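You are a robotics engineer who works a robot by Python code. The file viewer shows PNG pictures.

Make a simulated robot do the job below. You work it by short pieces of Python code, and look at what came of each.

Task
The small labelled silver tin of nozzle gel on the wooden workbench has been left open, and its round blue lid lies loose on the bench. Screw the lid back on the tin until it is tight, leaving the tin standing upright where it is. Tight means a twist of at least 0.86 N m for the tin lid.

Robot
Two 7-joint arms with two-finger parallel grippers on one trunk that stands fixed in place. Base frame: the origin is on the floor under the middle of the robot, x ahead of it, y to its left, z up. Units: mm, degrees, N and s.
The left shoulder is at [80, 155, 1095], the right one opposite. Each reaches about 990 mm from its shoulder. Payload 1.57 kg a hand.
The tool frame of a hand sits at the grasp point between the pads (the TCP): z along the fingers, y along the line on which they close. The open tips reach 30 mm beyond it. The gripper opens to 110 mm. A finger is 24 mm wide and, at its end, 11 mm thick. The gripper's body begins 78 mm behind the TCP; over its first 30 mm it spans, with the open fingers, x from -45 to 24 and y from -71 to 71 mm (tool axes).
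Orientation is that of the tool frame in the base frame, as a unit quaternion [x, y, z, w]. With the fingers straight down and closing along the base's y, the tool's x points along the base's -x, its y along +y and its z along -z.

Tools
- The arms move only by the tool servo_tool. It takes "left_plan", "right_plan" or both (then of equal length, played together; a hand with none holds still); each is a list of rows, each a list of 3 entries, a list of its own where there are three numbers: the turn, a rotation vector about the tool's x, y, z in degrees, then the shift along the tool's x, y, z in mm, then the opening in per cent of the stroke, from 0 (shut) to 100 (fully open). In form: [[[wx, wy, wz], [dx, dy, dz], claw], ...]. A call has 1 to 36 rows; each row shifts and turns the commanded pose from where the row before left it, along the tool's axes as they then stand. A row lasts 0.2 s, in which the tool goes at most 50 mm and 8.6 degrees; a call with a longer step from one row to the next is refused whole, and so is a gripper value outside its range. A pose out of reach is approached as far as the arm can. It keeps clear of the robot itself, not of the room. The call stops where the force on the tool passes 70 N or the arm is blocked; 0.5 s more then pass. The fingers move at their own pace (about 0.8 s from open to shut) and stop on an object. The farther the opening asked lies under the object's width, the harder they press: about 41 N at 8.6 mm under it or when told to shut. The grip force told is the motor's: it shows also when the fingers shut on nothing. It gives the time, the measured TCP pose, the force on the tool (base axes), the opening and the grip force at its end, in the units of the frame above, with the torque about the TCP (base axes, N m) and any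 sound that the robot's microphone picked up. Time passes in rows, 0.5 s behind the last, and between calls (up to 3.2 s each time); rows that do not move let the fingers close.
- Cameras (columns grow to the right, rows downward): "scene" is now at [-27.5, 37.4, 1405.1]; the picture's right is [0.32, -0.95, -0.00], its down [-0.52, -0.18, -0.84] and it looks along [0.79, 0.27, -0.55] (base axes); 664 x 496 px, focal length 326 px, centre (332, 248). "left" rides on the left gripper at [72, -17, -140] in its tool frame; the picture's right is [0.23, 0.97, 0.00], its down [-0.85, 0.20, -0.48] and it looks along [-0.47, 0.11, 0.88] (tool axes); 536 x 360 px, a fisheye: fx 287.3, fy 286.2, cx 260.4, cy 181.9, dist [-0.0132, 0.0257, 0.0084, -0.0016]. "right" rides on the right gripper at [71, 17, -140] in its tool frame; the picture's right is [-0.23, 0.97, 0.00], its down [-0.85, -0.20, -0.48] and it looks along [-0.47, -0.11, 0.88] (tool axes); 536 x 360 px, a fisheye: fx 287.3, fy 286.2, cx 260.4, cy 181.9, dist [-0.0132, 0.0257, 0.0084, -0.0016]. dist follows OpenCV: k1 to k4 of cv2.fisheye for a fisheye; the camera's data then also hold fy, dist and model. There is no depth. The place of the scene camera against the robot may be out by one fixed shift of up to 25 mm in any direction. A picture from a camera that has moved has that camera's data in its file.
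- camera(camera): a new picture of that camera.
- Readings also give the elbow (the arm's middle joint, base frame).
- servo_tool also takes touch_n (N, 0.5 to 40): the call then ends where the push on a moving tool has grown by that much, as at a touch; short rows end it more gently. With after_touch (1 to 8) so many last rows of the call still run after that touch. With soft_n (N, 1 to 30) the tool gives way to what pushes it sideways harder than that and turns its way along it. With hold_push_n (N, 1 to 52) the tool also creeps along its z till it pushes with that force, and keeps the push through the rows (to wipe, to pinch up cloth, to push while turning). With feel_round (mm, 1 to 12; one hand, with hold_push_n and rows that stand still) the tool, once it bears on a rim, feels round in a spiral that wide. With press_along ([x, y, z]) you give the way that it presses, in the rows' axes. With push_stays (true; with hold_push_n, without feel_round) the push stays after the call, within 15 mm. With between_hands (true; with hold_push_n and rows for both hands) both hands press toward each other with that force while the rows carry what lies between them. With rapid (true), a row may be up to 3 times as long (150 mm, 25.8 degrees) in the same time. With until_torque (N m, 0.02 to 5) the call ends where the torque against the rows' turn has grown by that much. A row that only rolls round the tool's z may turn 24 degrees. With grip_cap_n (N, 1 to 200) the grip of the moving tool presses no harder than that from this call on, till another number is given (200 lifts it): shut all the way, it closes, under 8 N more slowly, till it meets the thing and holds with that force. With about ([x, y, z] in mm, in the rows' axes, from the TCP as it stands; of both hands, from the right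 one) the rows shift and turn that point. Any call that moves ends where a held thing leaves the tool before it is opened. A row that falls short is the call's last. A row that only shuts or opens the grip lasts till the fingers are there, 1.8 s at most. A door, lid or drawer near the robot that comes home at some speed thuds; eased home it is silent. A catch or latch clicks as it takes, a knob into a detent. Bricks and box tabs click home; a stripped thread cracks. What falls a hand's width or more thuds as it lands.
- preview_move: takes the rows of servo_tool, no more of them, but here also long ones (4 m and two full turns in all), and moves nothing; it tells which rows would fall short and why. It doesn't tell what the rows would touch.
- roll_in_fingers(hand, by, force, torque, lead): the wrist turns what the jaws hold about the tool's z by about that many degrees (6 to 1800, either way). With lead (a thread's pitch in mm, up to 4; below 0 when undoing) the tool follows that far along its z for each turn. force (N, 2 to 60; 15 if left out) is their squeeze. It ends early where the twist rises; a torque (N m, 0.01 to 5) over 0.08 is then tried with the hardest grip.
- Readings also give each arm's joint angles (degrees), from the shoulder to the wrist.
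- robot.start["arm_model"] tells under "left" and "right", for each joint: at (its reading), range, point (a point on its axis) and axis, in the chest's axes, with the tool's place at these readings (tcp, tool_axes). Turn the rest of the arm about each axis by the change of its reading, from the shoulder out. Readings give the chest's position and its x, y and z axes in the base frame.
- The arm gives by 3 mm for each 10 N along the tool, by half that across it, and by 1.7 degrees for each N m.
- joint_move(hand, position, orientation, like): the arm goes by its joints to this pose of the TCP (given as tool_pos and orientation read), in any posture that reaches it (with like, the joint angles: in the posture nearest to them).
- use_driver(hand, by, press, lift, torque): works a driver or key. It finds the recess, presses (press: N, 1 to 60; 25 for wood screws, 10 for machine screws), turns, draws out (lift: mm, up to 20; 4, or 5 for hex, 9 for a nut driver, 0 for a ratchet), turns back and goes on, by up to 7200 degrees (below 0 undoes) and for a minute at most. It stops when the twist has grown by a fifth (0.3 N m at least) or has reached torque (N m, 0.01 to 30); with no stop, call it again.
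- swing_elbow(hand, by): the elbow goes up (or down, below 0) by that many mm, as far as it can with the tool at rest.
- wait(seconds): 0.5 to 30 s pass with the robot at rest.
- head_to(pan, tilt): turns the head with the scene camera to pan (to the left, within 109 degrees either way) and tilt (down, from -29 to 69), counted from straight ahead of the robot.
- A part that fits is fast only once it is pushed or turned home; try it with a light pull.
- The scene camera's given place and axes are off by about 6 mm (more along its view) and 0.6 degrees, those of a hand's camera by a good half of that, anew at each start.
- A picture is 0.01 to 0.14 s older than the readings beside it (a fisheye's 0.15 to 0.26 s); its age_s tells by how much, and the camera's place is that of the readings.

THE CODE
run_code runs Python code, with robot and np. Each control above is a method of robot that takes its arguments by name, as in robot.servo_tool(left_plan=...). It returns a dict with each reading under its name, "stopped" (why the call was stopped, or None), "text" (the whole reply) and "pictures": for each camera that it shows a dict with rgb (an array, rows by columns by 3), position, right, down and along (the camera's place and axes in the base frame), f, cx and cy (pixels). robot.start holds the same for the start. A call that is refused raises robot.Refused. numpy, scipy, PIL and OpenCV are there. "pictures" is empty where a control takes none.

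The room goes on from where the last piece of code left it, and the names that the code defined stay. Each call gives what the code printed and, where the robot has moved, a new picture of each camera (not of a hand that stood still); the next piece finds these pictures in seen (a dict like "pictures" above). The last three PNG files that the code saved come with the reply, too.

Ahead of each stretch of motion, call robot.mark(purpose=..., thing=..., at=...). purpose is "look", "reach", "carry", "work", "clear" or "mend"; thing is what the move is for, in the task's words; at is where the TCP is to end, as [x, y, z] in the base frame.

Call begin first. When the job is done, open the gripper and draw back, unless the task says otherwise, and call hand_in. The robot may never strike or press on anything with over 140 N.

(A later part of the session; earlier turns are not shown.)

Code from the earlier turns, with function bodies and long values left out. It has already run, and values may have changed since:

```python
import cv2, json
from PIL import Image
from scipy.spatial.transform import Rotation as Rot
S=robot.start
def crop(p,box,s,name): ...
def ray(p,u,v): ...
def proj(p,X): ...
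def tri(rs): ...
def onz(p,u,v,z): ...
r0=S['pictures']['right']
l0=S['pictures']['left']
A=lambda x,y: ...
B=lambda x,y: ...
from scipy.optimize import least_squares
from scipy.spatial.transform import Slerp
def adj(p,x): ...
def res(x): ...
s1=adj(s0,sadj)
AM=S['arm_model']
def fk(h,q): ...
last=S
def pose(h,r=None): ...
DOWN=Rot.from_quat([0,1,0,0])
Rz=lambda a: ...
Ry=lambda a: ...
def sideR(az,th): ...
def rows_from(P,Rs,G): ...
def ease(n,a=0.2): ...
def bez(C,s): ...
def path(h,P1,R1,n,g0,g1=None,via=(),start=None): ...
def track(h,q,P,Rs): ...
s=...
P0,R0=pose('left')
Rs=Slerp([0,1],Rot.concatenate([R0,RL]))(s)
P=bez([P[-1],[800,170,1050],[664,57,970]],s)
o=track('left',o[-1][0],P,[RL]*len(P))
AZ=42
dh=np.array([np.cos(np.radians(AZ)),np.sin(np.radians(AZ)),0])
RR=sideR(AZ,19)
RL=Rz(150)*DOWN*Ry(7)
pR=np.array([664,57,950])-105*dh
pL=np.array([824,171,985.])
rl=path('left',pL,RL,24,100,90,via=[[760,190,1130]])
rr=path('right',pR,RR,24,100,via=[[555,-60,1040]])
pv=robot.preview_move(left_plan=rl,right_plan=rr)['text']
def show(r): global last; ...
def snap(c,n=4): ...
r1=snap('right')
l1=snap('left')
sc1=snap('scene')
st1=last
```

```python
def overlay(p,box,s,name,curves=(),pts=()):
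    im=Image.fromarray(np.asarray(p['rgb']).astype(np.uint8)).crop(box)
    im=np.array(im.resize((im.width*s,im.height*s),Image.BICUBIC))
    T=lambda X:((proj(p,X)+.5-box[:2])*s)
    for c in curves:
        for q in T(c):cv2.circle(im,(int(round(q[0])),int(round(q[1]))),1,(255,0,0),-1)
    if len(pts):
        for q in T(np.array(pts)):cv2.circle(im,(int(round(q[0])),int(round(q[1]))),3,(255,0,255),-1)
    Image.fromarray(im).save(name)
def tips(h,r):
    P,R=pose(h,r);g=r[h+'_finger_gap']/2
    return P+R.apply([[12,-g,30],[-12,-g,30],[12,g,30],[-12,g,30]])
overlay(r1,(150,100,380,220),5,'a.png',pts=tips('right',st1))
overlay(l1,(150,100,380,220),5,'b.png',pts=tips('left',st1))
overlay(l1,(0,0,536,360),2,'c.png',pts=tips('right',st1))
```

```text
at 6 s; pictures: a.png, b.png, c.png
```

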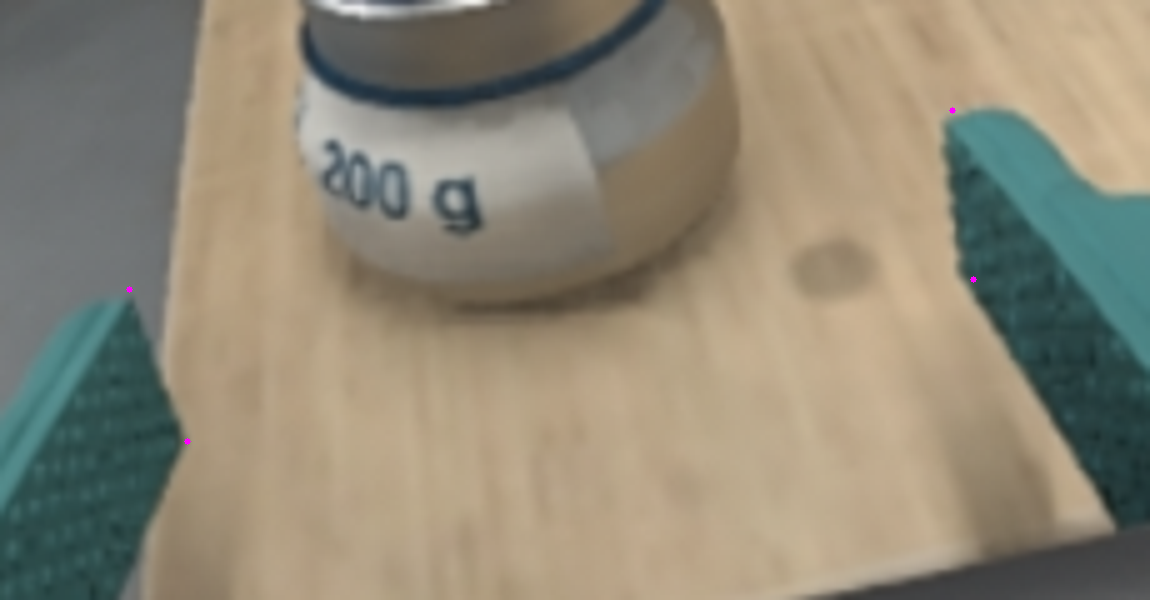

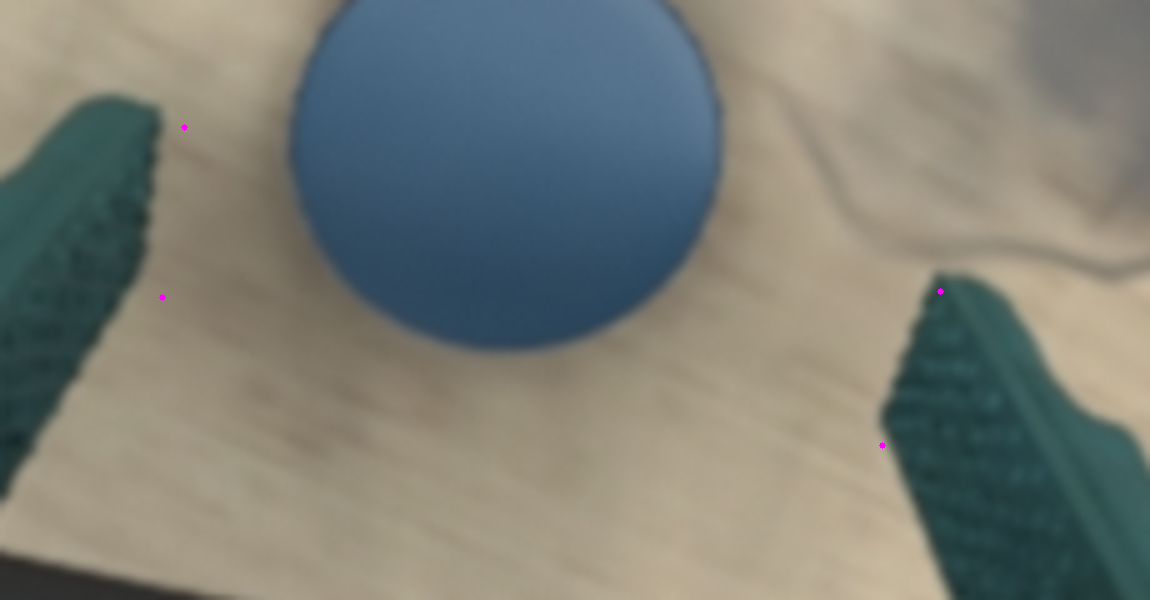

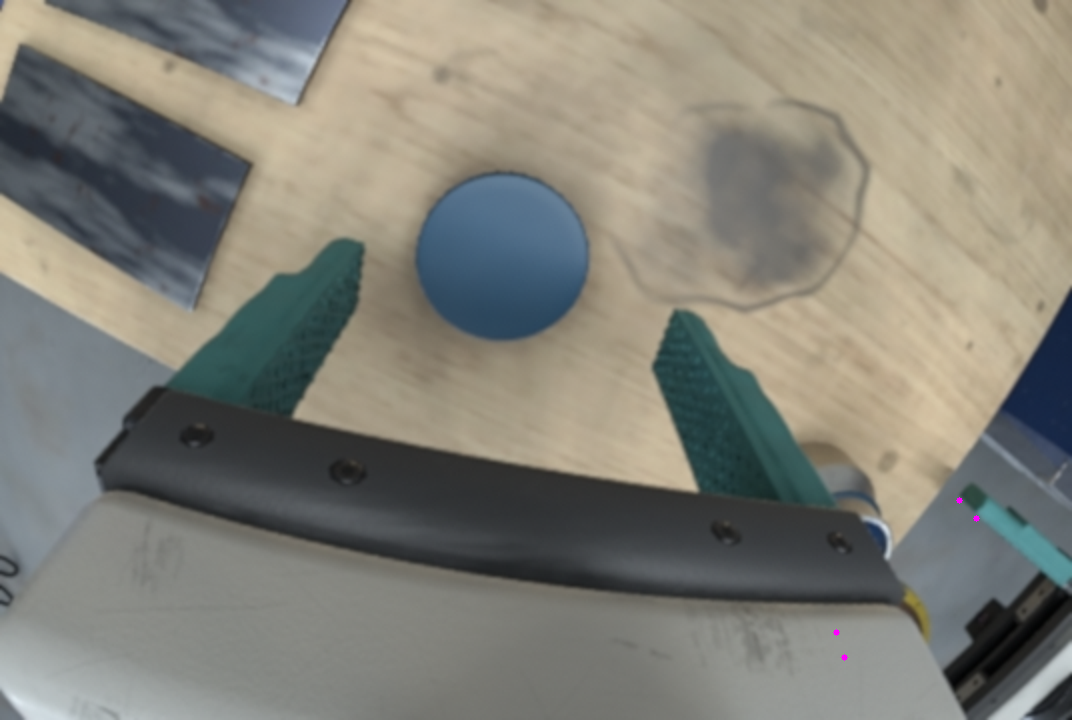

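```python
def C(o,s,pts):return np.array([[o[0]+x/s-.5,o[1]+y/s-.5] for x,y in pts])
def cadj(p,x):
    q=dict(p);M=np.stack([p['right'],p['down'],p['along']],1)
    q['position']=np.array(p['position'])+M@x[:3];M2=M@Rot.from_rotvec(np.radians(x[3:6])).as_matrix()
    q['right'],q['down'],q['along']=M2.T;return q
def circ(c,r,n=360,R=None):
    t=np.linspace(0,2*np.pi,n,endpoint=False);X=np.stack([r*np.cos(t),r*np.sin(t),0*t],1)
    return np.array(c)+(X if R is None else R.apply(X))
def cdist(p,X,U):
    Q=proj(p,X);T=np.roll(Q,-1,0)-np.roll(Q,1,0);T/=np.linalg.norm(T,axis=1)[:,None]
    i=np.argmin(np.linalg.norm(U[:,None]-Q[None],axis=2),1);D=U-Q[i];return D[:,0]*T[i,1]-D[:,1]*T[i,0]
tR=C((150,100),5,[(131,298),(186,436),(944,120),(961,274)]);tL=C((150,100),5,[(161,108),(142,268),(937,274),(879,418)])
L1=lambda *q:('l1',C((0,0),2,[q])[0]);R1=lambda *q:('r1',C((190,20),7,[q])[0]);R0_=lambda *q:('r0',C((280,20),4,[q])[0]);L0=lambda *q:('l0',C((0,60),4,[q])[0])
feat=[([L1(192,310),R1(195,136),R0_(821,617)],3),([L1(253,163),R1(460,72),R0_(745,707)],3),([L1(297,105),R0_(700,736)],3),
([L1(887,461),R1(887,935),R0_(325,371)],0),([L1(869,165),('r1',C((190,0),5,[(947,340)])[0])],0),([L1(970,345),R0_(214,507)],0),([L1(1041,306),R0_(84,547),L0(191,538)],0),([R0_(375,76),L0(441,238)],0)]
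lidL=C((150,60),5,[(291,340),(722,335),(505,552),(505,132),(355,192),(657,188),(660,487),(355,488)])
lidR=C((190,20),7,[(402,190),(500,120),(620,98),(712,135),(640,190),(480,222)]);lidRb=C((190,20),7,[(490,277),(600,262),(700,212)])
rimR=C((190,20),7,[(126,505),(250,370),(450,316),(570,337),(624,400),(520,520),(250,588)])
rimR0=C((360,70),8,[(247,380),(497,340),(380,218),(360,502)])
def res(x):
    cams=dict(l0=cadj(l0,x[:6]),l1=cadj(l1,x[:6]),r0=cadj(r0,x[6:12]),r1=cadj(r1,x[6:12]))
    zb,lx,ly,lz,lr,tx,ty,tz,tr,w=x[12:22];r=[x[:3]/2.5,x[3:6]/.3,x[6:9]/2.5,x[9:12]/.3]
    for h,c,t in(('left','l1',tL),('right','r1',tR)):
        P,R=pose(h,st1);g=st1[h+'_finger_gap']/2
        r.append((proj(cams[c],P+R.apply([[w,-g,30],[-w,-g,30],[w,g,30],[-w,g,30]]))-t).ravel()/.8)
    for k,(ob,dz) in enumerate(feat):
        X=[x[22+2*k],x[23+2*k],zb+dz]
        for c,u in ob:r.append((proj(cams[c],X)[0]-u)/.8)
    r+=[cdist(cams['l1'],circ([lx,ly,lz],lr),lidL)/.5,cdist(cams['r1'],circ([lx,ly,lz],lr),lidR)/.5,cdist(cams['r1'],circ([lx,ly,zb],lr),lidRb)/.5,
        cdist(cams['r1'],circ([tx,ty,tz],tr),rimR)/.5,cdist(cams['r0'],circ([tx,ty,tz],tr),rimR0)/.5]
    return np.concatenate(r)
x0=np.r_[np.zeros(12),890,841,170,902,34,664,57,948,31,11.3,np.concatenate([onz(dict(l1=l1,r0=r0)[ob[0][0]],*ob[0][1],890)[:2] for ob,_ in feat])]
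f=least_squares(res,x0,loss='soft_l1');x=f.x
sd=np.sqrt(np.diag(np.linalg.inv(f.jac.T@f.jac)))
print(x[:6],x[6:12]);print(x[12:22]);print(sd[12:22]);print(f.fun)
cL,cR=x[:6].copy(),x[6:12].copy();zb,lx,ly,lz,lr,tx,ty,tz,tr,w=x[12:22]
cs=[circ([lx,ly,lz],lr,60),circ([lx,ly,zb],lr,60),circ([tx,ty,tz],tr,90),circ([tx,ty,tz-15],tr+2,90),circ([tx,ty,zb+18],42,90)]
overlay(cadj(r1,cR),(190,20,340,180),7,'a.png',cs);overlay(cadj(r0,cR),(360,70,480,210),7,'b.png',cs)
```

```text
[ 1.63  2.63  1.81 -0.03  0.07  0.14] [-1.55  0.04 -2.9   0.    0.68 -0.14]
[900.35 833.14 168.66 913.63  33.42 659.23  57.16 957.96  30.56  11.13]
[0.7  0.4  0.5  0.78 0.23 1.16 1.24 1.08 0.41 0.25]
[ 0.65  1.05  0.73 -0.09  0.24  0.45 -0.62  0.02 -1.16  0.01  2.27 -0.46
  0.98  0.7   0.84  0.53 -2.34  0.06 -1.18  0.29  0.01 -0.71 -0.56 -0.45
 -0.43  0.49 -0.23  0.49  0.22 -0.24 -1.5  -0.42 -0.11  0.22 -0.11 -0.21
 -0.55 -0.17 -1.56 -0.66  0.12 -0.19  0.7  -0.39  1.02  0.37  0.05 -0.23
  0.99 -0.03 -0.67 -0.1   0.41  2.21  0.61  0.14  0.71  0.12  0.35 -0.02
  0.75 -0.   -0.41 -0.14  1.11 -0.25 -1.47  0.11 -0.22  0.31 -1.    0.54
 -0.01 -0.34  0.15  0.24  1.46  0.16 -1.23 -1.95 -0.15 -0.63 -0.08  0.45
  1.25  0.96 -1.34 -1.78  0.29  1.3  -0.28 -1.43 -0.32  0.53 -0.03 -1.  ]
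at 6 s; pictures: a.png, b.png
```

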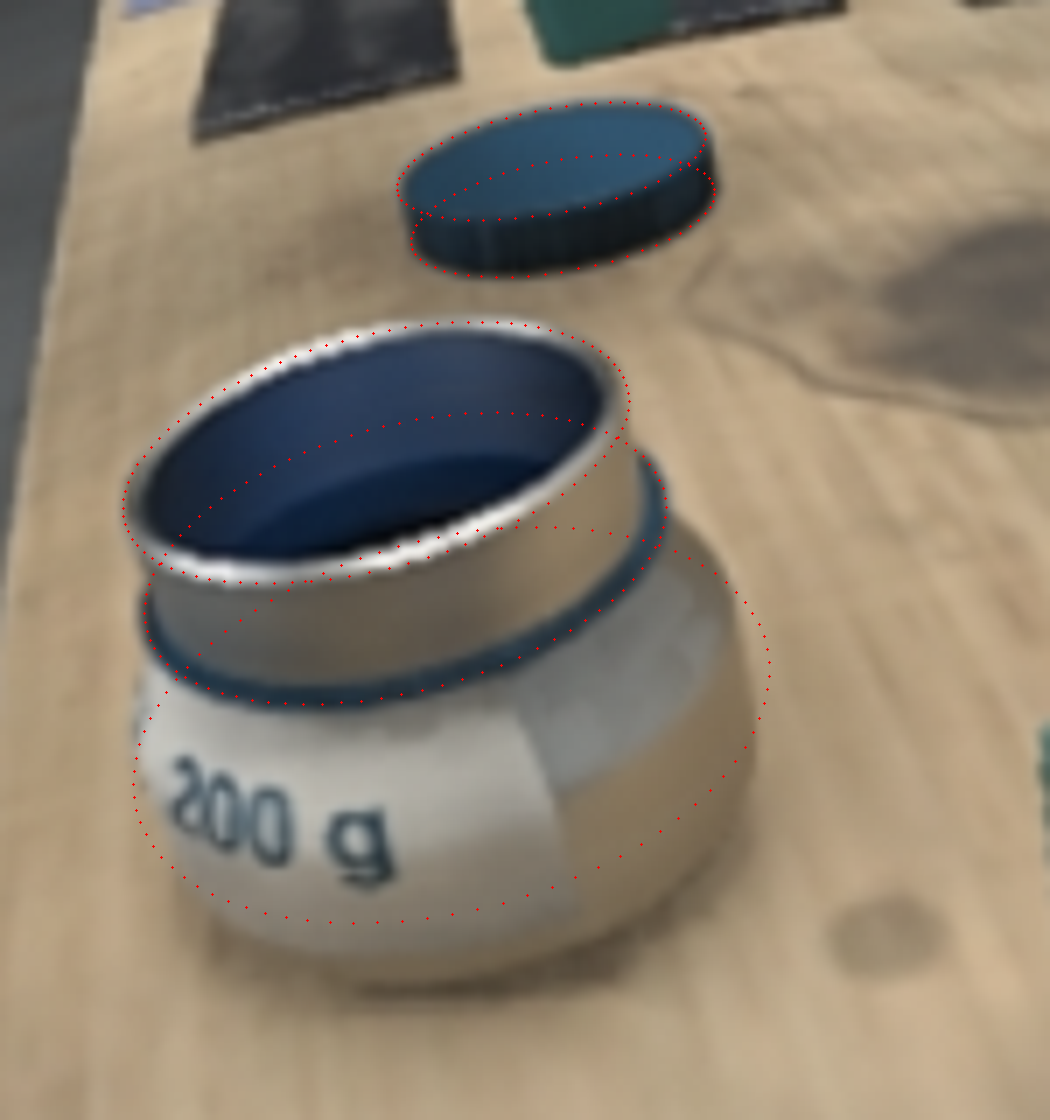

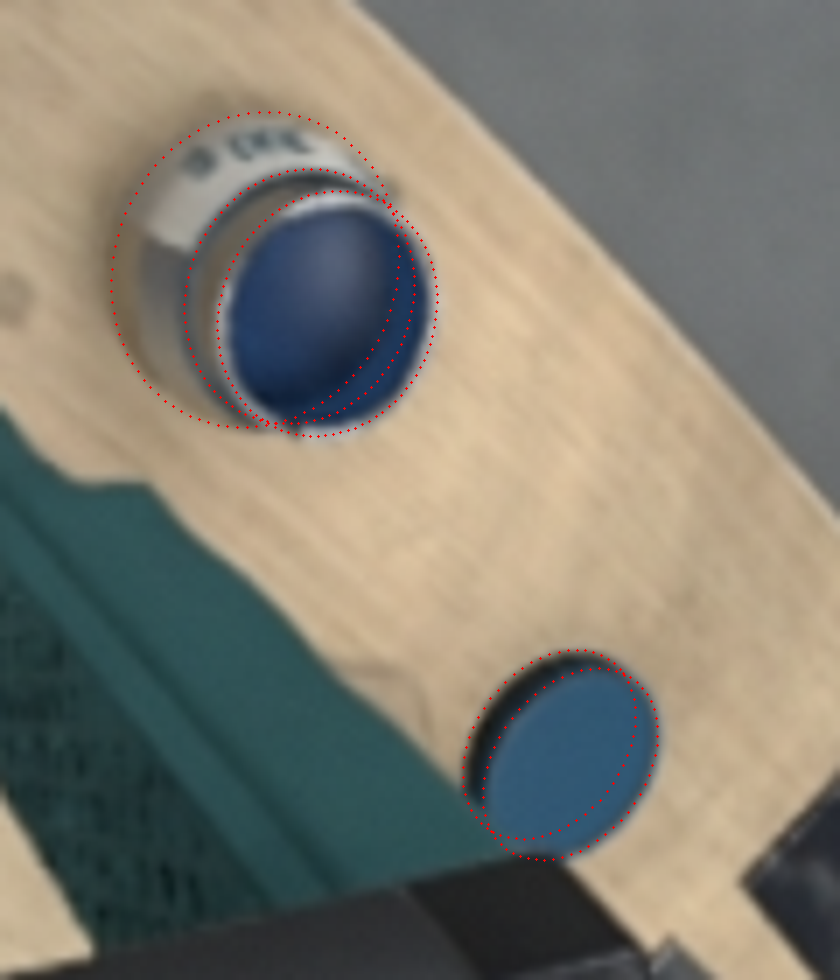

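```python
RL=Rz(150)*DOWN*Ry(5)
pL=np.array([lx,ly,zb+3.2])-RL.apply([0,0,30])
pR=np.array([tx,ty,zb+25.5])-13*dh
rl=path('left',pL,RL,9,90,80,via=[pL+[0,0,30]])
rr=path('right',pR,RR,9,100,via=[pR-45*dh+[0,0,5]])
pv=robot.preview_move(left_plan=rl,right_plan=rr)['text'];print(pv)
if 'every row' in pv:
    robot.mark(purpose='reach',thing='blue lid (left hand) and tin of nozzle gel (right hand)',at=pL.tolist())
    r=robot.servo_tool(left_plan=rl,right_plan=rr);show(r);print(pL,pR,RL.as_quat(),RR.as_quat())
    r2=snap('right');l2=snap('left');st2=last
    overlay(cadj(r2,cR),(130,40,410,260),4,'a.png',cs,tips('right',st2));overlay(cadj(l2,cL),(160,70,360,250),5,'b.png',cs,tips('left',st2))
```

```text
every row is in reach
time_s: 8.6
left_tool_pos: [830.3, 171.3, 933.5]
left_orientation: [0.966, -0.256, 0.045, 0.011]
left_force: [0.7, -0.1, -0.3]
left_wrist_torque: [0.02, -0.03, -0.02]
left_finger_gap: 87.9
left_grasp_force: 0.0
left_joint angles: [-4.7, 68.3, -21.4, 33.7, 14.0, 74.3, 144.1]
left_elbow: [459.5, 154.4, 1211.1]
right_tool_pos: [649.5, 50.8, 926.9]
right_orientation: [0.762, 0.29, 0.541, -0.209]
right_force: [0.6, -0.5, 0.0]
right_wrist_torque: [0.01, 0.01, 0.01]
right_finger_gap: 110.0
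right_grasp_force: 0.0
right_joint angles: [3.3, 46.6, 10.0, 126.0, 144.9, 54.6, -9.0]
right_elbow: [391.3, -204.7, 1331.0]
left joints allow a turn about the tool's z of: [330.0, -30.0]
right joints allow a turn about the tool's z of: [230.0, -210.0]
chest position: [83.6, 1.4, 1093.4]
chest axes: [[1.0, 0.0, -0.0042], [0.0, 1.0, -0.0001], [0.0042, 0.0001, 1.0]]
head pan, tilt: [18.8, 33.0]
[830.88 169.97 933.43] [649.57  48.47 925.85] [-0.97  0.26 -0.04 -0.01] [ 0.76  0.29  0.54 -0.21]
at 9 s; pictures: scene, right, left, a.png, b.png
```

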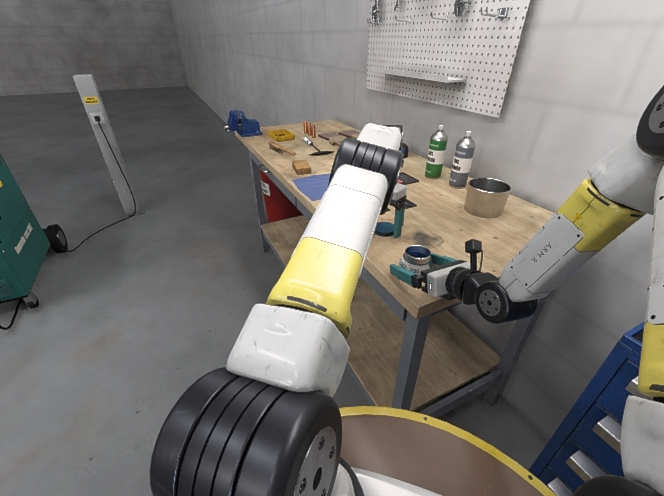

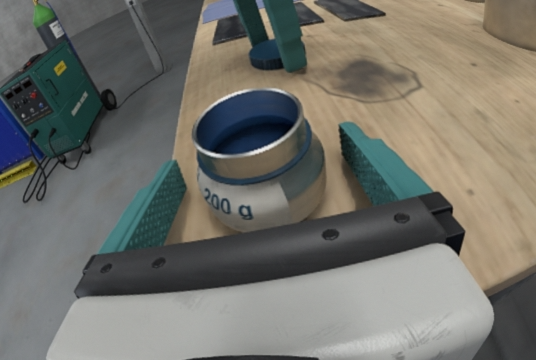

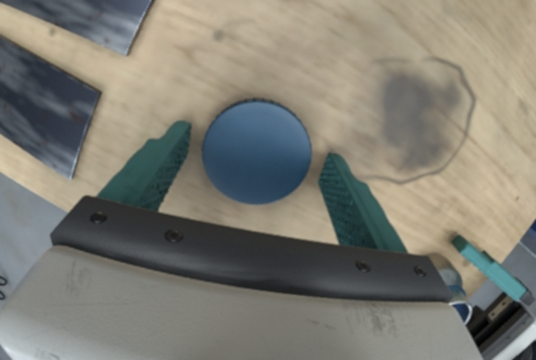

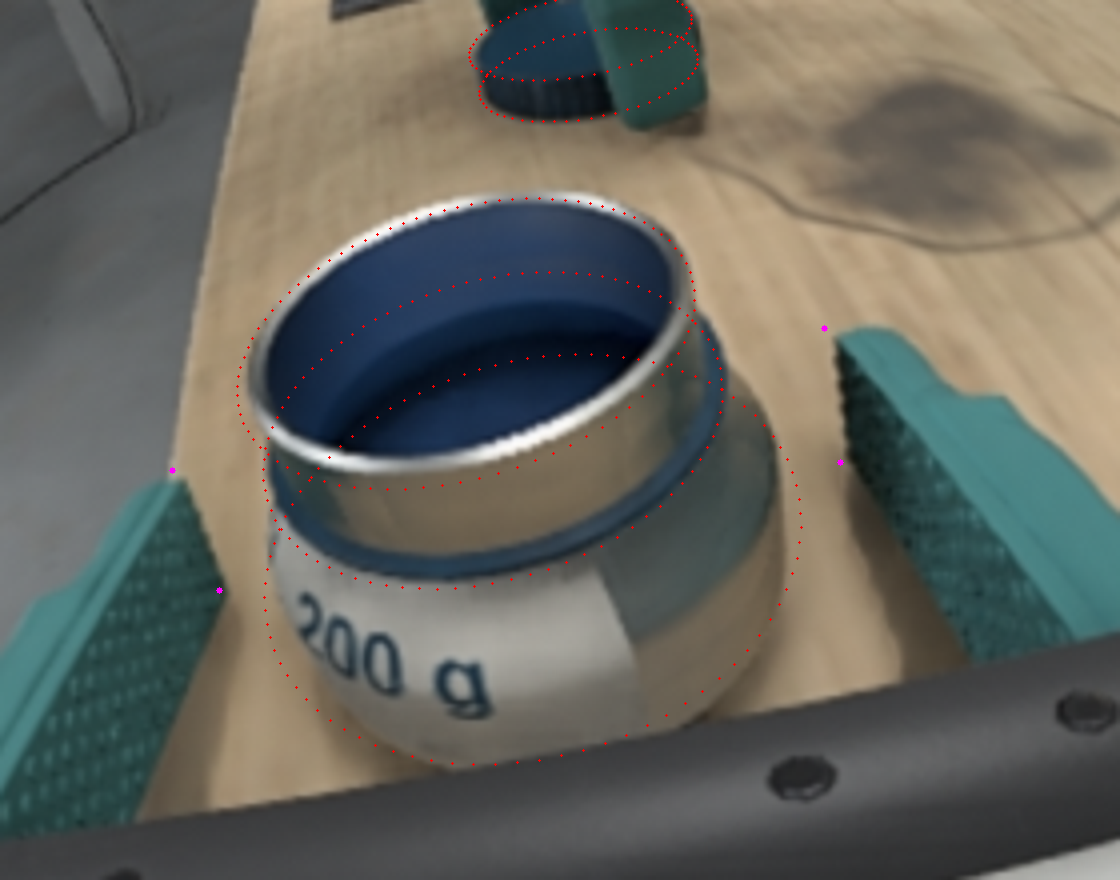

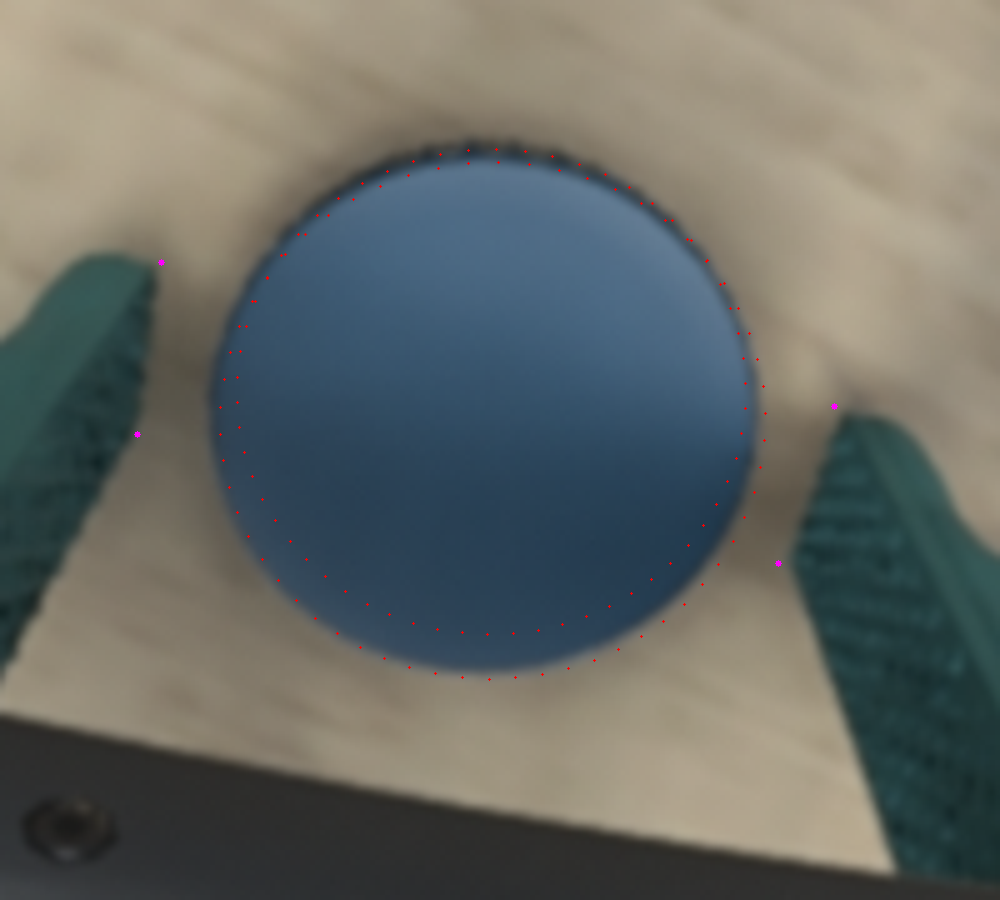

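```python
Z=lambda g,n=1:[[[0,0,0],[0,0,0],g] for _ in range(n)]
robot.mark(purpose='reach',thing='grip blue lid (left hand) and hold tin of nozzle gel (right hand)',at=pL.tolist())
r=robot.servo_tool(left_plan=Z(0),right_plan=Z(0));show(r)
r3=snap('right');l3=snap('left');st3=last
for h,ps in(('left',[(l0,S),(l1,st1),(l2,st2),(l3,st3)]),('right',[(r0,S),(r1,st1),(r2,st2),(r3,st3)])):
    for p,s in ps:
        P,R=pose(h,s);print(h,R.inv().apply(p['position']-P),100*R.inv().apply(p['along']),100*R.inv().apply(p['right']))
overlay(cadj(r3,cR),(130,20,410,260),4,'a.png',cs,tips('right',st3));overlay(cadj(l3,cL),(160,70,360,250),5,'b.png',cs,tips('left',st3))
```

```text
time_s: 9.9
left_tool_pos: [830.9, 170.4, 934.7]
left_orientation: [0.965, -0.257, 0.042, 0.011]
left_force: [0.2, 0.3, 0.7]
left_mean force: [0.18, 0.21, 0.27]
left_wrist_torque: [0.04, 0.02, 0.02]
left_finger_gap: 66.3
left_grasp_force: 40.4
left_joint angles: [-4.6, 68.9, -21.5, 32.4, 13.9, 75.3, 144.3]
left_elbow: [461.7, 155.6, 1205.5]
right_tool_pos: [649.4, 50.7, 926.4]
right_orientation: [0.761, 0.289, 0.543, -0.209]
right_force: [0.6, 0.4, -0.2]
right_mean force: [-0.02, 0.06, 0.19]
right_wrist_torque: [-0.01, -0.02, 0.01]
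right_finger_gap: 77.6
right_grasp_force: 41.4
right_joint angles: [3.4, 46.8, 10.0, 126.0, 144.8, 54.9, -9.1]
right_elbow: [391.0, -204.9, 1331.6]
left joints allow a turn about the tool's z of: [330.0, -30.0]
right joints allow a turn about the tool's z of: [230.0, -210.0]
chest position: [83.6, 1.4, 1093.4]
chest axes: [[1.0, 0.0, -0.0042], [0.0, 1.0, -0.0001], [0.0042, 0.0001, 1.0]]
head pan, tilt: [18.8, 33.0]
left [  71.51  -16.56 -140.46] [-46.73  10.71  87.76] [22.51 97.44  0.1 ]
left [  72.8   -16.18 -139.08] [-46.74  10.74  87.75] [22.62 97.41  0.11]
left [  72.4   -16.11 -140.38] [-46.39  10.85  87.92] [22.51 97.44 -0.14]
left [  70.53  -16.22 -139.5 ] [-46.26  10.87  87.98] [22.98 97.32  0.06]
right [  70.6   15.7 -139.4] [-46.54 -10.93  87.83] [-22.82  97.36   0.03]
right [  71.61   17.12 -140.99] [-46.61 -10.74  87.82] [-22.61  97.41  -0.08]
right [  70.38   18.79 -140.56] [-46.52 -10.83  87.86] [-22.8   97.37  -0.07]
right [  70.94   18.01 -139.49] [-46.61 -11.09  87.78] [-22.81  97.36   0.19]
at 10 s; pictures: scene, right, left, a.png, b.png
```

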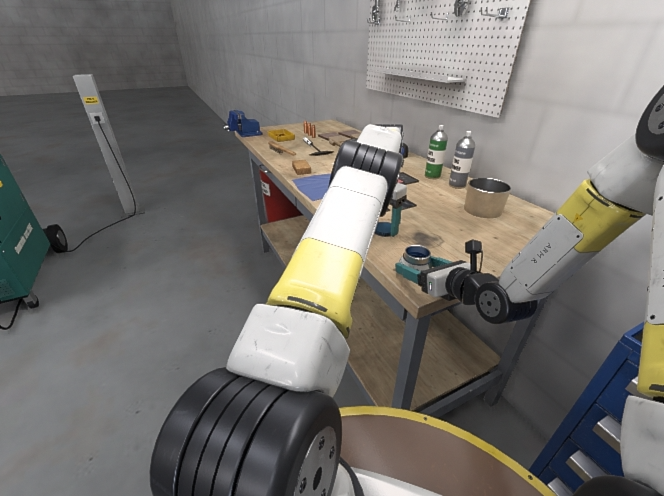

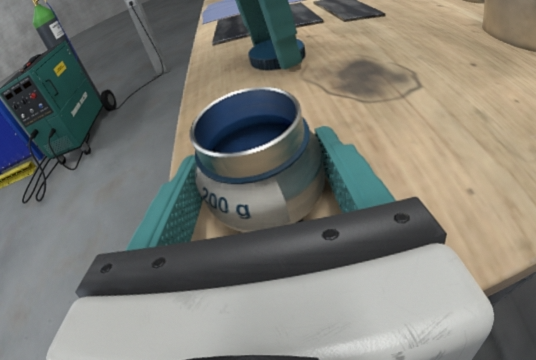

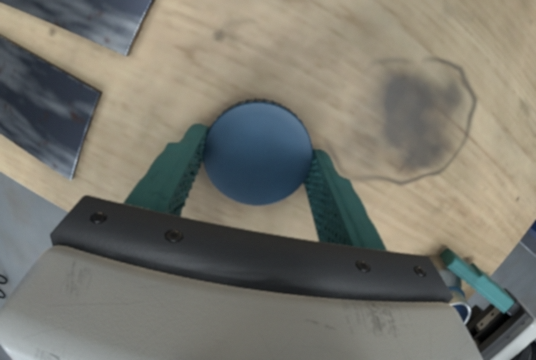

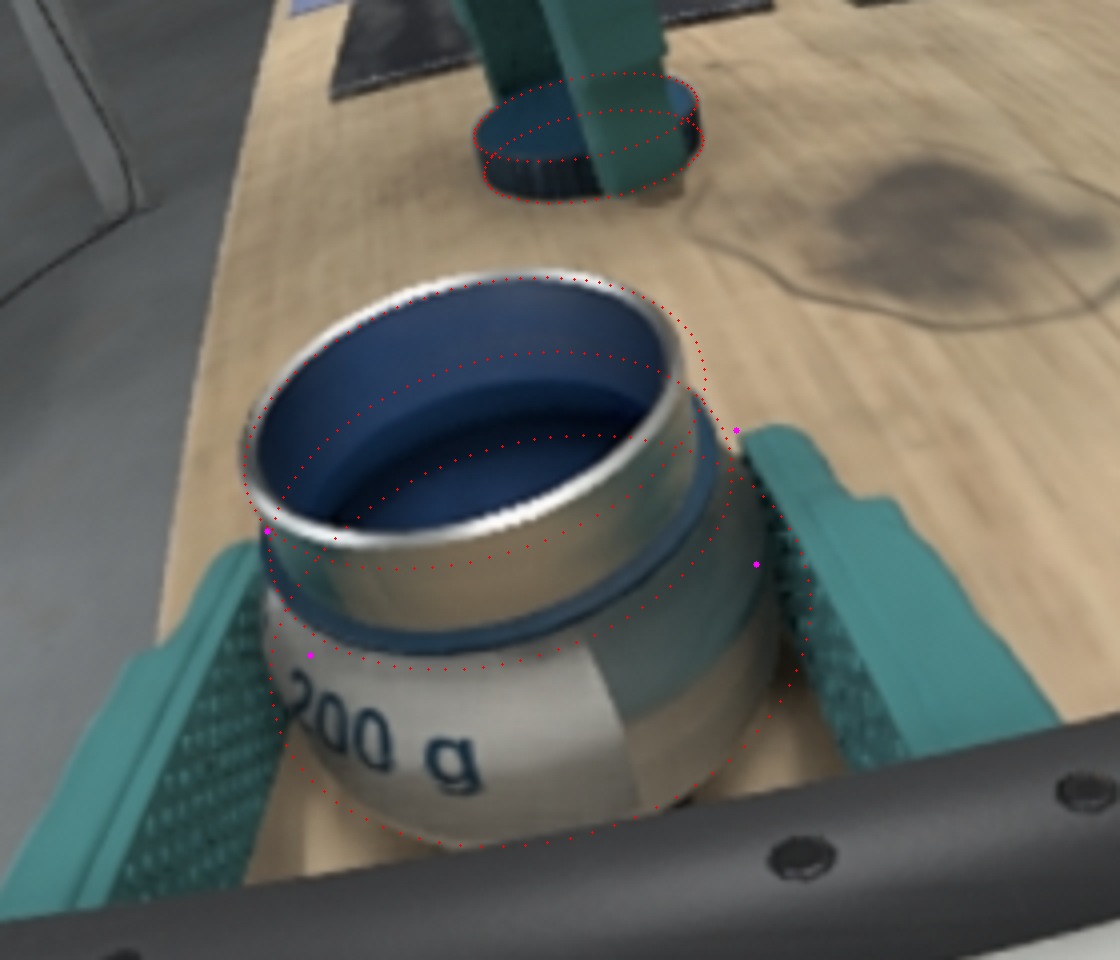

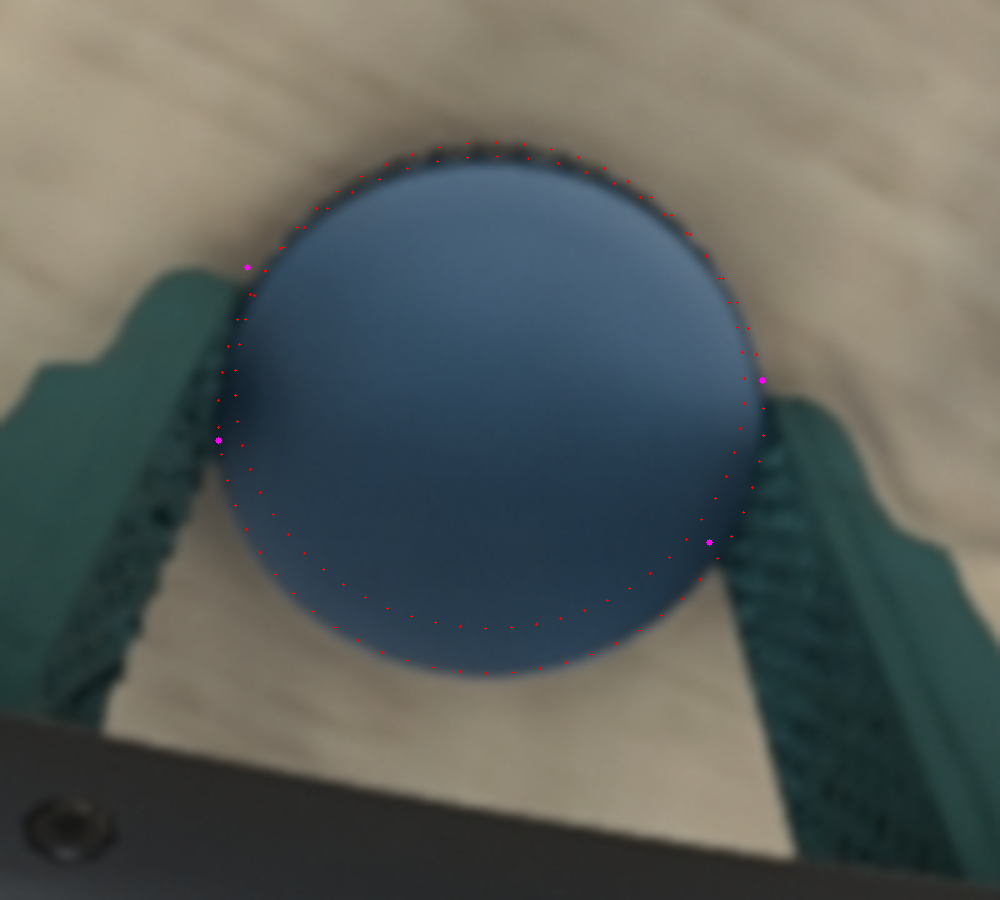

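```python
Pg=(pose('left',st2)[0]+pose('left',st3)[0])/2
Rg=Rot.concatenate([pose('left',st2)[1],pose('left',st3)[1]]).mean()
lid_t=Rg.inv().apply(np.array([lx,ly,zb])-Pg);ax_t=Rg.inv().apply([0,0,-1]);print(lid_t,ax_t*100)
tin=np.array([660.2,60.0,958.0])
pL=tin+[0,0,11]-Rg.apply(lid_t)
rl=path('left',pL,Rg,12,0,via=[Pg+[-15,-5,95],pL+[40,25,30]],start=(Pg,Rg))
pv=robot.preview_move(left_plan=rl)['text'];print(pv)
if 'every row' in pv:
    robot.mark(purpose='carry',thing='blue lid',at=pL.tolist())
    r=robot.servo_tool(left_plan=rl);show(r);print(pL)
    r4=snap('right');l4=snap('left');st4=last
    crop(r4,(150,20,380,240),5,'a.png');crop(l4,(150,60,370,250),5,'b.png')
```

```text
[ 0.25  0.68 33.91] [-8.96  0.11 99.6 ]
every row is in reach
time_s: 13.5
left_tool_pos: [659.3, 63.1, 1001.1]
left_orientation: [0.965, -0.257, 0.042, 0.01]
left_force: [-0.6, 0.8, 0.5]
left_wrist_torque: [-0.02, 0.04, 0.0]
left_finger_gap: 66.3
left_grasp_force: 40.9
left_joint angles: [-27.8, 37.1, -25.5, 89.3, 9.7, 52.9, 151.8]
left_elbow: [323.0, 95.6, 1401.0]
right_tool_pos: [649.8, 50.6, 926.4]
right_orientation: [0.761, 0.289, 0.543, -0.209]
right_force: [-0.2, -0.3, 0.0]
right_wrist_torque: [-0.03, 0.01, -0.03]
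right_finger_gap: 77.6
right_grasp_force: 40.9
right_joint angles: [3.3, 46.8, 10.0, 125.9, 144.9, 54.8, -9.1]
right_elbow: [391.0, -204.9, 1331.6]
left joints allow a turn about the tool's z of: [360.0, -50.0]
chest position: [83.1, 1.1, 1093.5]
chest axes: [[1.0, 0.0, -0.0037], [0.0, 1.0, 0.0002], [0.0037, -0.0002, 1.0]]
head pan, tilt: [18.8, 33.0]
[ 657.66   62.19 1002.75]
at 14 s; pictures: scene, left, a.png, b.png
```

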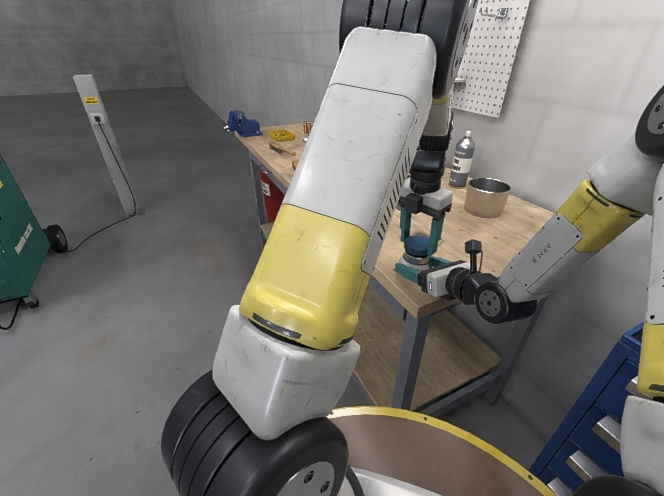

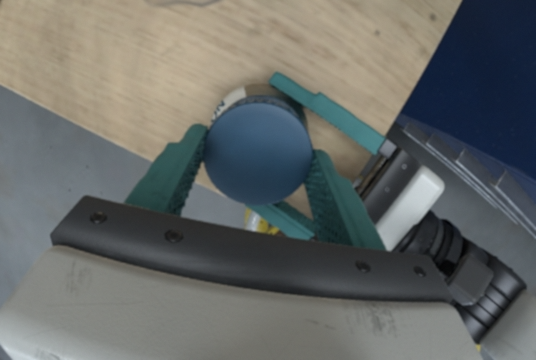

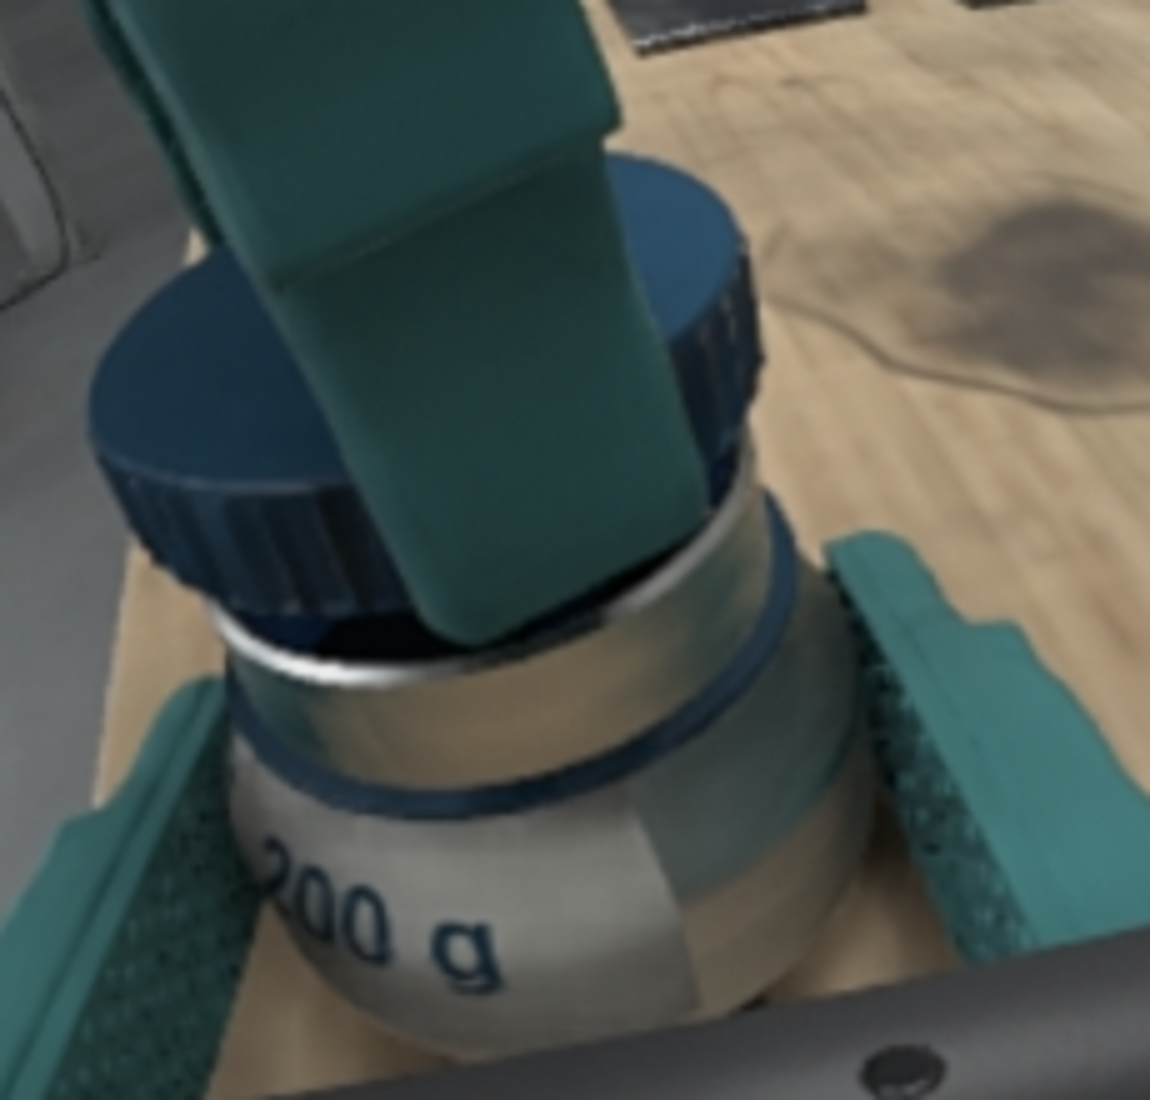

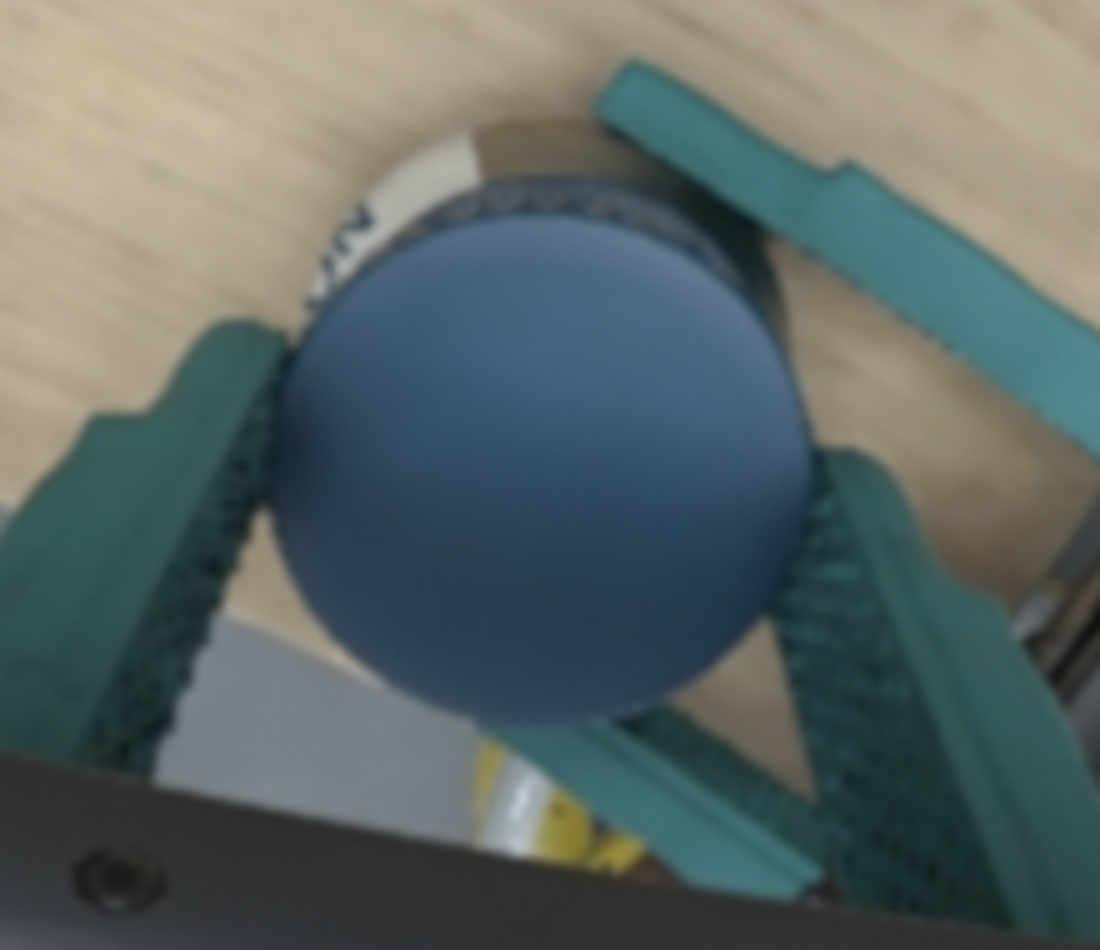

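```python
pr=cadj(r4,cR);pl=cadj(l4,cL)
lt=C((150,20),5,[(89,410),(110,345),(160,290),(205,260),(620,153),(690,180),(735,225),(722,285),(680,335),(330,483),(250,487),(170,478),(115,455)])
lb=C((150,20),5,[(200,592),(260,612),(330,614),(390,610),(712,458),(750,405)])
ro=C((130,20),4,[(241,455),(290,370),(400,297),(530,268),(640,290),(685,360),(600,480),(500,530),(380,549),(290,528)])
ri=C((130,20),4,[(257,455),(400,310),(530,279),(665,355),(500,510),(370,532)])
bg=C((150,20),5,[(226,700),(300,785),(440,819),(600,793),(720,722),(795,590)])
bl=C((150,60),5,[(480,184),(560,175),(650,190),(720,240)])
ll=C((150,60),5,[(272,450),(815,470),(540,215),(540,727),(350,285),(735,295),(735,650),(350,655)])
def res(x):
    T=x[:3];Lc=x[3:6];Rl=Rot.from_rotvec(np.radians([x[6],x[7],0]));Rt=Rot.from_rotvec(np.radians([x[8],x[9],0]))
    r_o,r_i,r_b,hb,r_l,hl=x[10:16];q=dict(pl);q['position']=pl['position']+x[16:19]
    return np.concatenate([cdist(pr,circ(Lc+Rl.apply([0,0,hl]),r_l-.4,720,Rl),lt)/.5,cdist(pr,circ(Lc,r_l,720,Rl),lb)/.5,cdist(pr,circ(T-[0,0,.4],r_o,720,Rt),ro)/.5,cdist(pr,circ(T,r_i,720,Rt),ri)/.5,
      cdist(pr,circ(T-Rt.apply([0,0,hb]),r_b,720,Rt),bg)/.5,cdist(q,circ(T-Rt.apply([0,0,hb]),r_b,720,Rt),bl)/.5,cdist(q,circ(Lc+Rl.apply([0,0,hl]),r_l-.4,720,Rl),ll)/.5,
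      [(T[2]-958)/1,(r_l-33.6)/.3,(Lc[2]-967.5)/1,x[8]/.7,x[9]/.7,x[6]/1.5,x[7]/1.5],x[16:19]/1.2])
f=least_squares(res,np.r_[660,60,958,661,61,967,0,0,0,0,30.3,28,32.5,15,33.4,13,0,0,0],loss='soft_l1');x=f.x
Cv=np.linalg.inv(f.jac.T@f.jac);print(x);print(np.sqrt(np.diag(Cv)));print(f.fun)
print('lid - tin',x[3:6]-x[:3],[np.sqrt(Cv[i,i]+Cv[i+3,i+3]-2*Cv[i,i+3]) for i in range(3)])
fit4=x.copy()
cs=[circ(x[:3],x[10],90),circ(x[:3]-[0,0,x[13]],x[12],90),circ(x[3:6],x[14],90),circ(x[3:6]+[0,0,x[15]],x[14]-.4,90)]
overlay(pr,(150,20,380,240),5,'a.png',cs)
```

```text
[661.84  60.76 957.77 662.64  62.71 967.33  -0.19   0.04  -0.69  -0.21
  30.3   27.75  33.46  15.73  33.09  13.68   1.41   2.11  -5.16]
[0.66 0.77 0.67 0.67 0.78 0.6  0.33 0.34 0.48 0.38 0.3  0.29 0.36 0.5
 0.28 0.24 1.08 0.7  1.17]
[ 0.07 -0.07 -0.18  1.04 -0.73  1.18 -0.52  0.18 -0.19 -1.06  0.23  1.02
  0.58  0.42 -0.77 -0.03 -0.5   0.95  0.3  -0.27  1.45 -0.3  -1.3  -1.45
  0.23  0.89 -0.37 -0.31  0.76 -0.58  3.01  0.99 -0.01  0.55 -1.02 -0.83
  2.42  0.74 -1.78 -1.04  3.17 -0.3   0.84 -1.03 -0.18  0.56 -1.15  0.23
  0.07 -1.23  1.05 -0.16 -0.43 -0.23 -1.71 -0.17 -0.99 -0.29 -0.13  0.03
  1.18  1.76 -4.3 ]
lid - tin [0.79 1.96 9.56] [np.float64(0.318191013996845), np.float64(0.3821692492789543), np.float64(0.3953484331039461)]
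at 14 s; pictures: a.png
```

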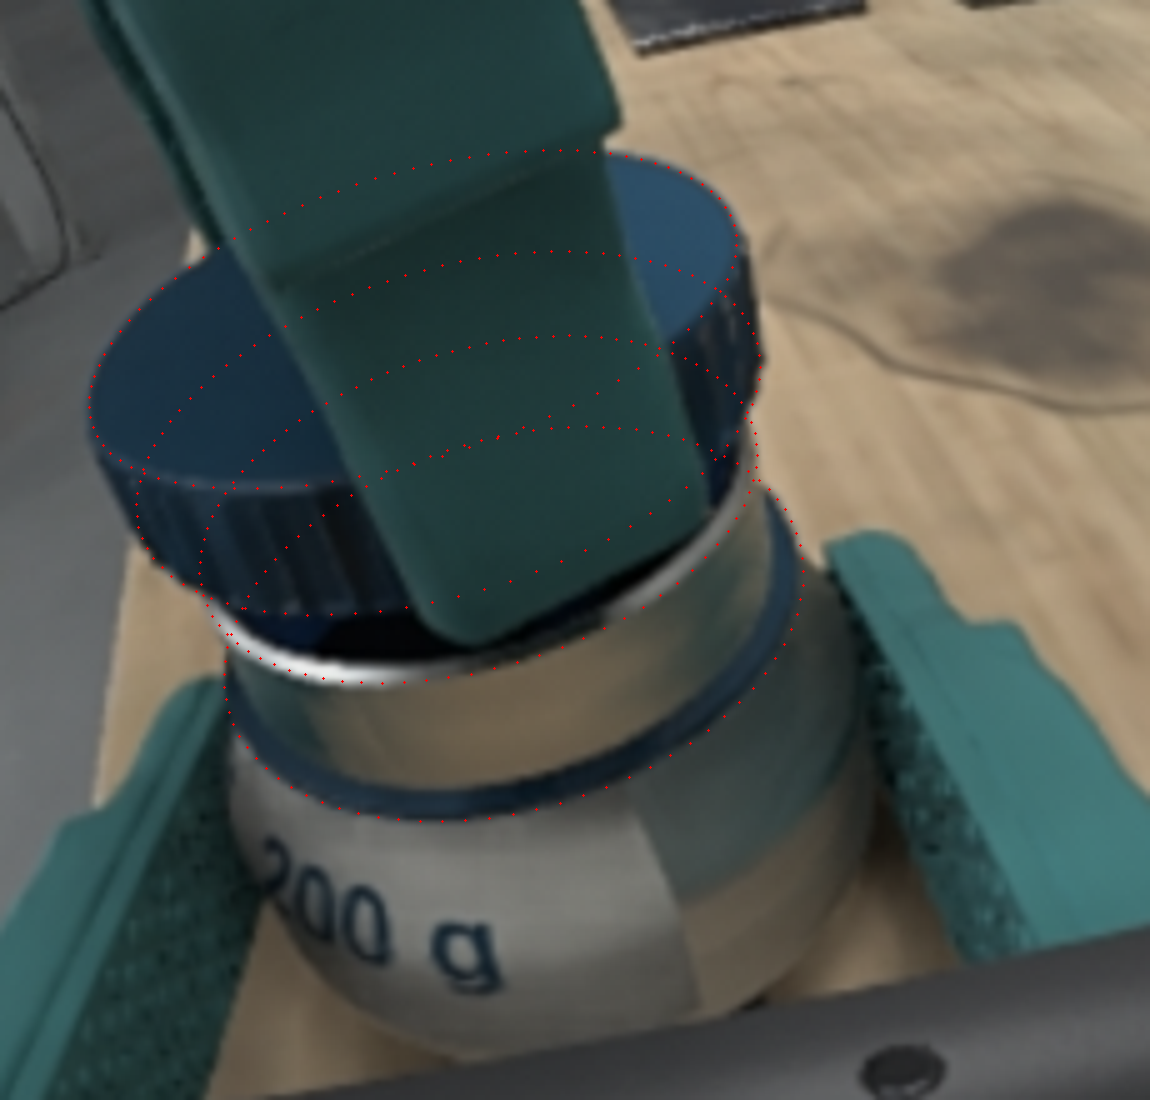

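```python
bo=C((150,60),5,[(308,280),(365,197),(420,152),(470,130),(560,119),(768,250),(790,340)])
for zz in (912,916):
    g=least_squares(lambda x:cdist(pl,circ([x[0],x[1],zz],x[2],720),bo),[660,60,40]);print(zz,g.x,g.fun)
g=least_squares(lambda x:cdist(pl,circ([x[0],x[1],980.6],x[2],720),ll),[660,60,33]);print(g.x,g.fun)
g=least_squares(lambda x:cdist(pl,circ([x[0],x[1],942],33.4,720),bl),[660,60]);print(g.x,g.fun)
overlay(pl,(190,60,340,220),7,'b.png',[circ([661,60.5,914],40,90),circ([661,60.5,942],33.4,90)],tips('right',st4))
```

```text
912 [657.31  60.39  42.3 ] [-0.4   0.49  0.07 -0.04 -0.08 -0.37  0.34]
916 [658.27  60.16  41.59] [-0.4   0.49  0.07 -0.04 -0.08 -0.37  0.34]
[659.38  61.14  33.86] [ 0.35 -0.52  0.12  0.17 -0.61  0.57 -0.   -0.06]
[659.93  58.1 ] [-0.3   0.54 -0.29  0.01]
at 14 s; pictures: b.png
```

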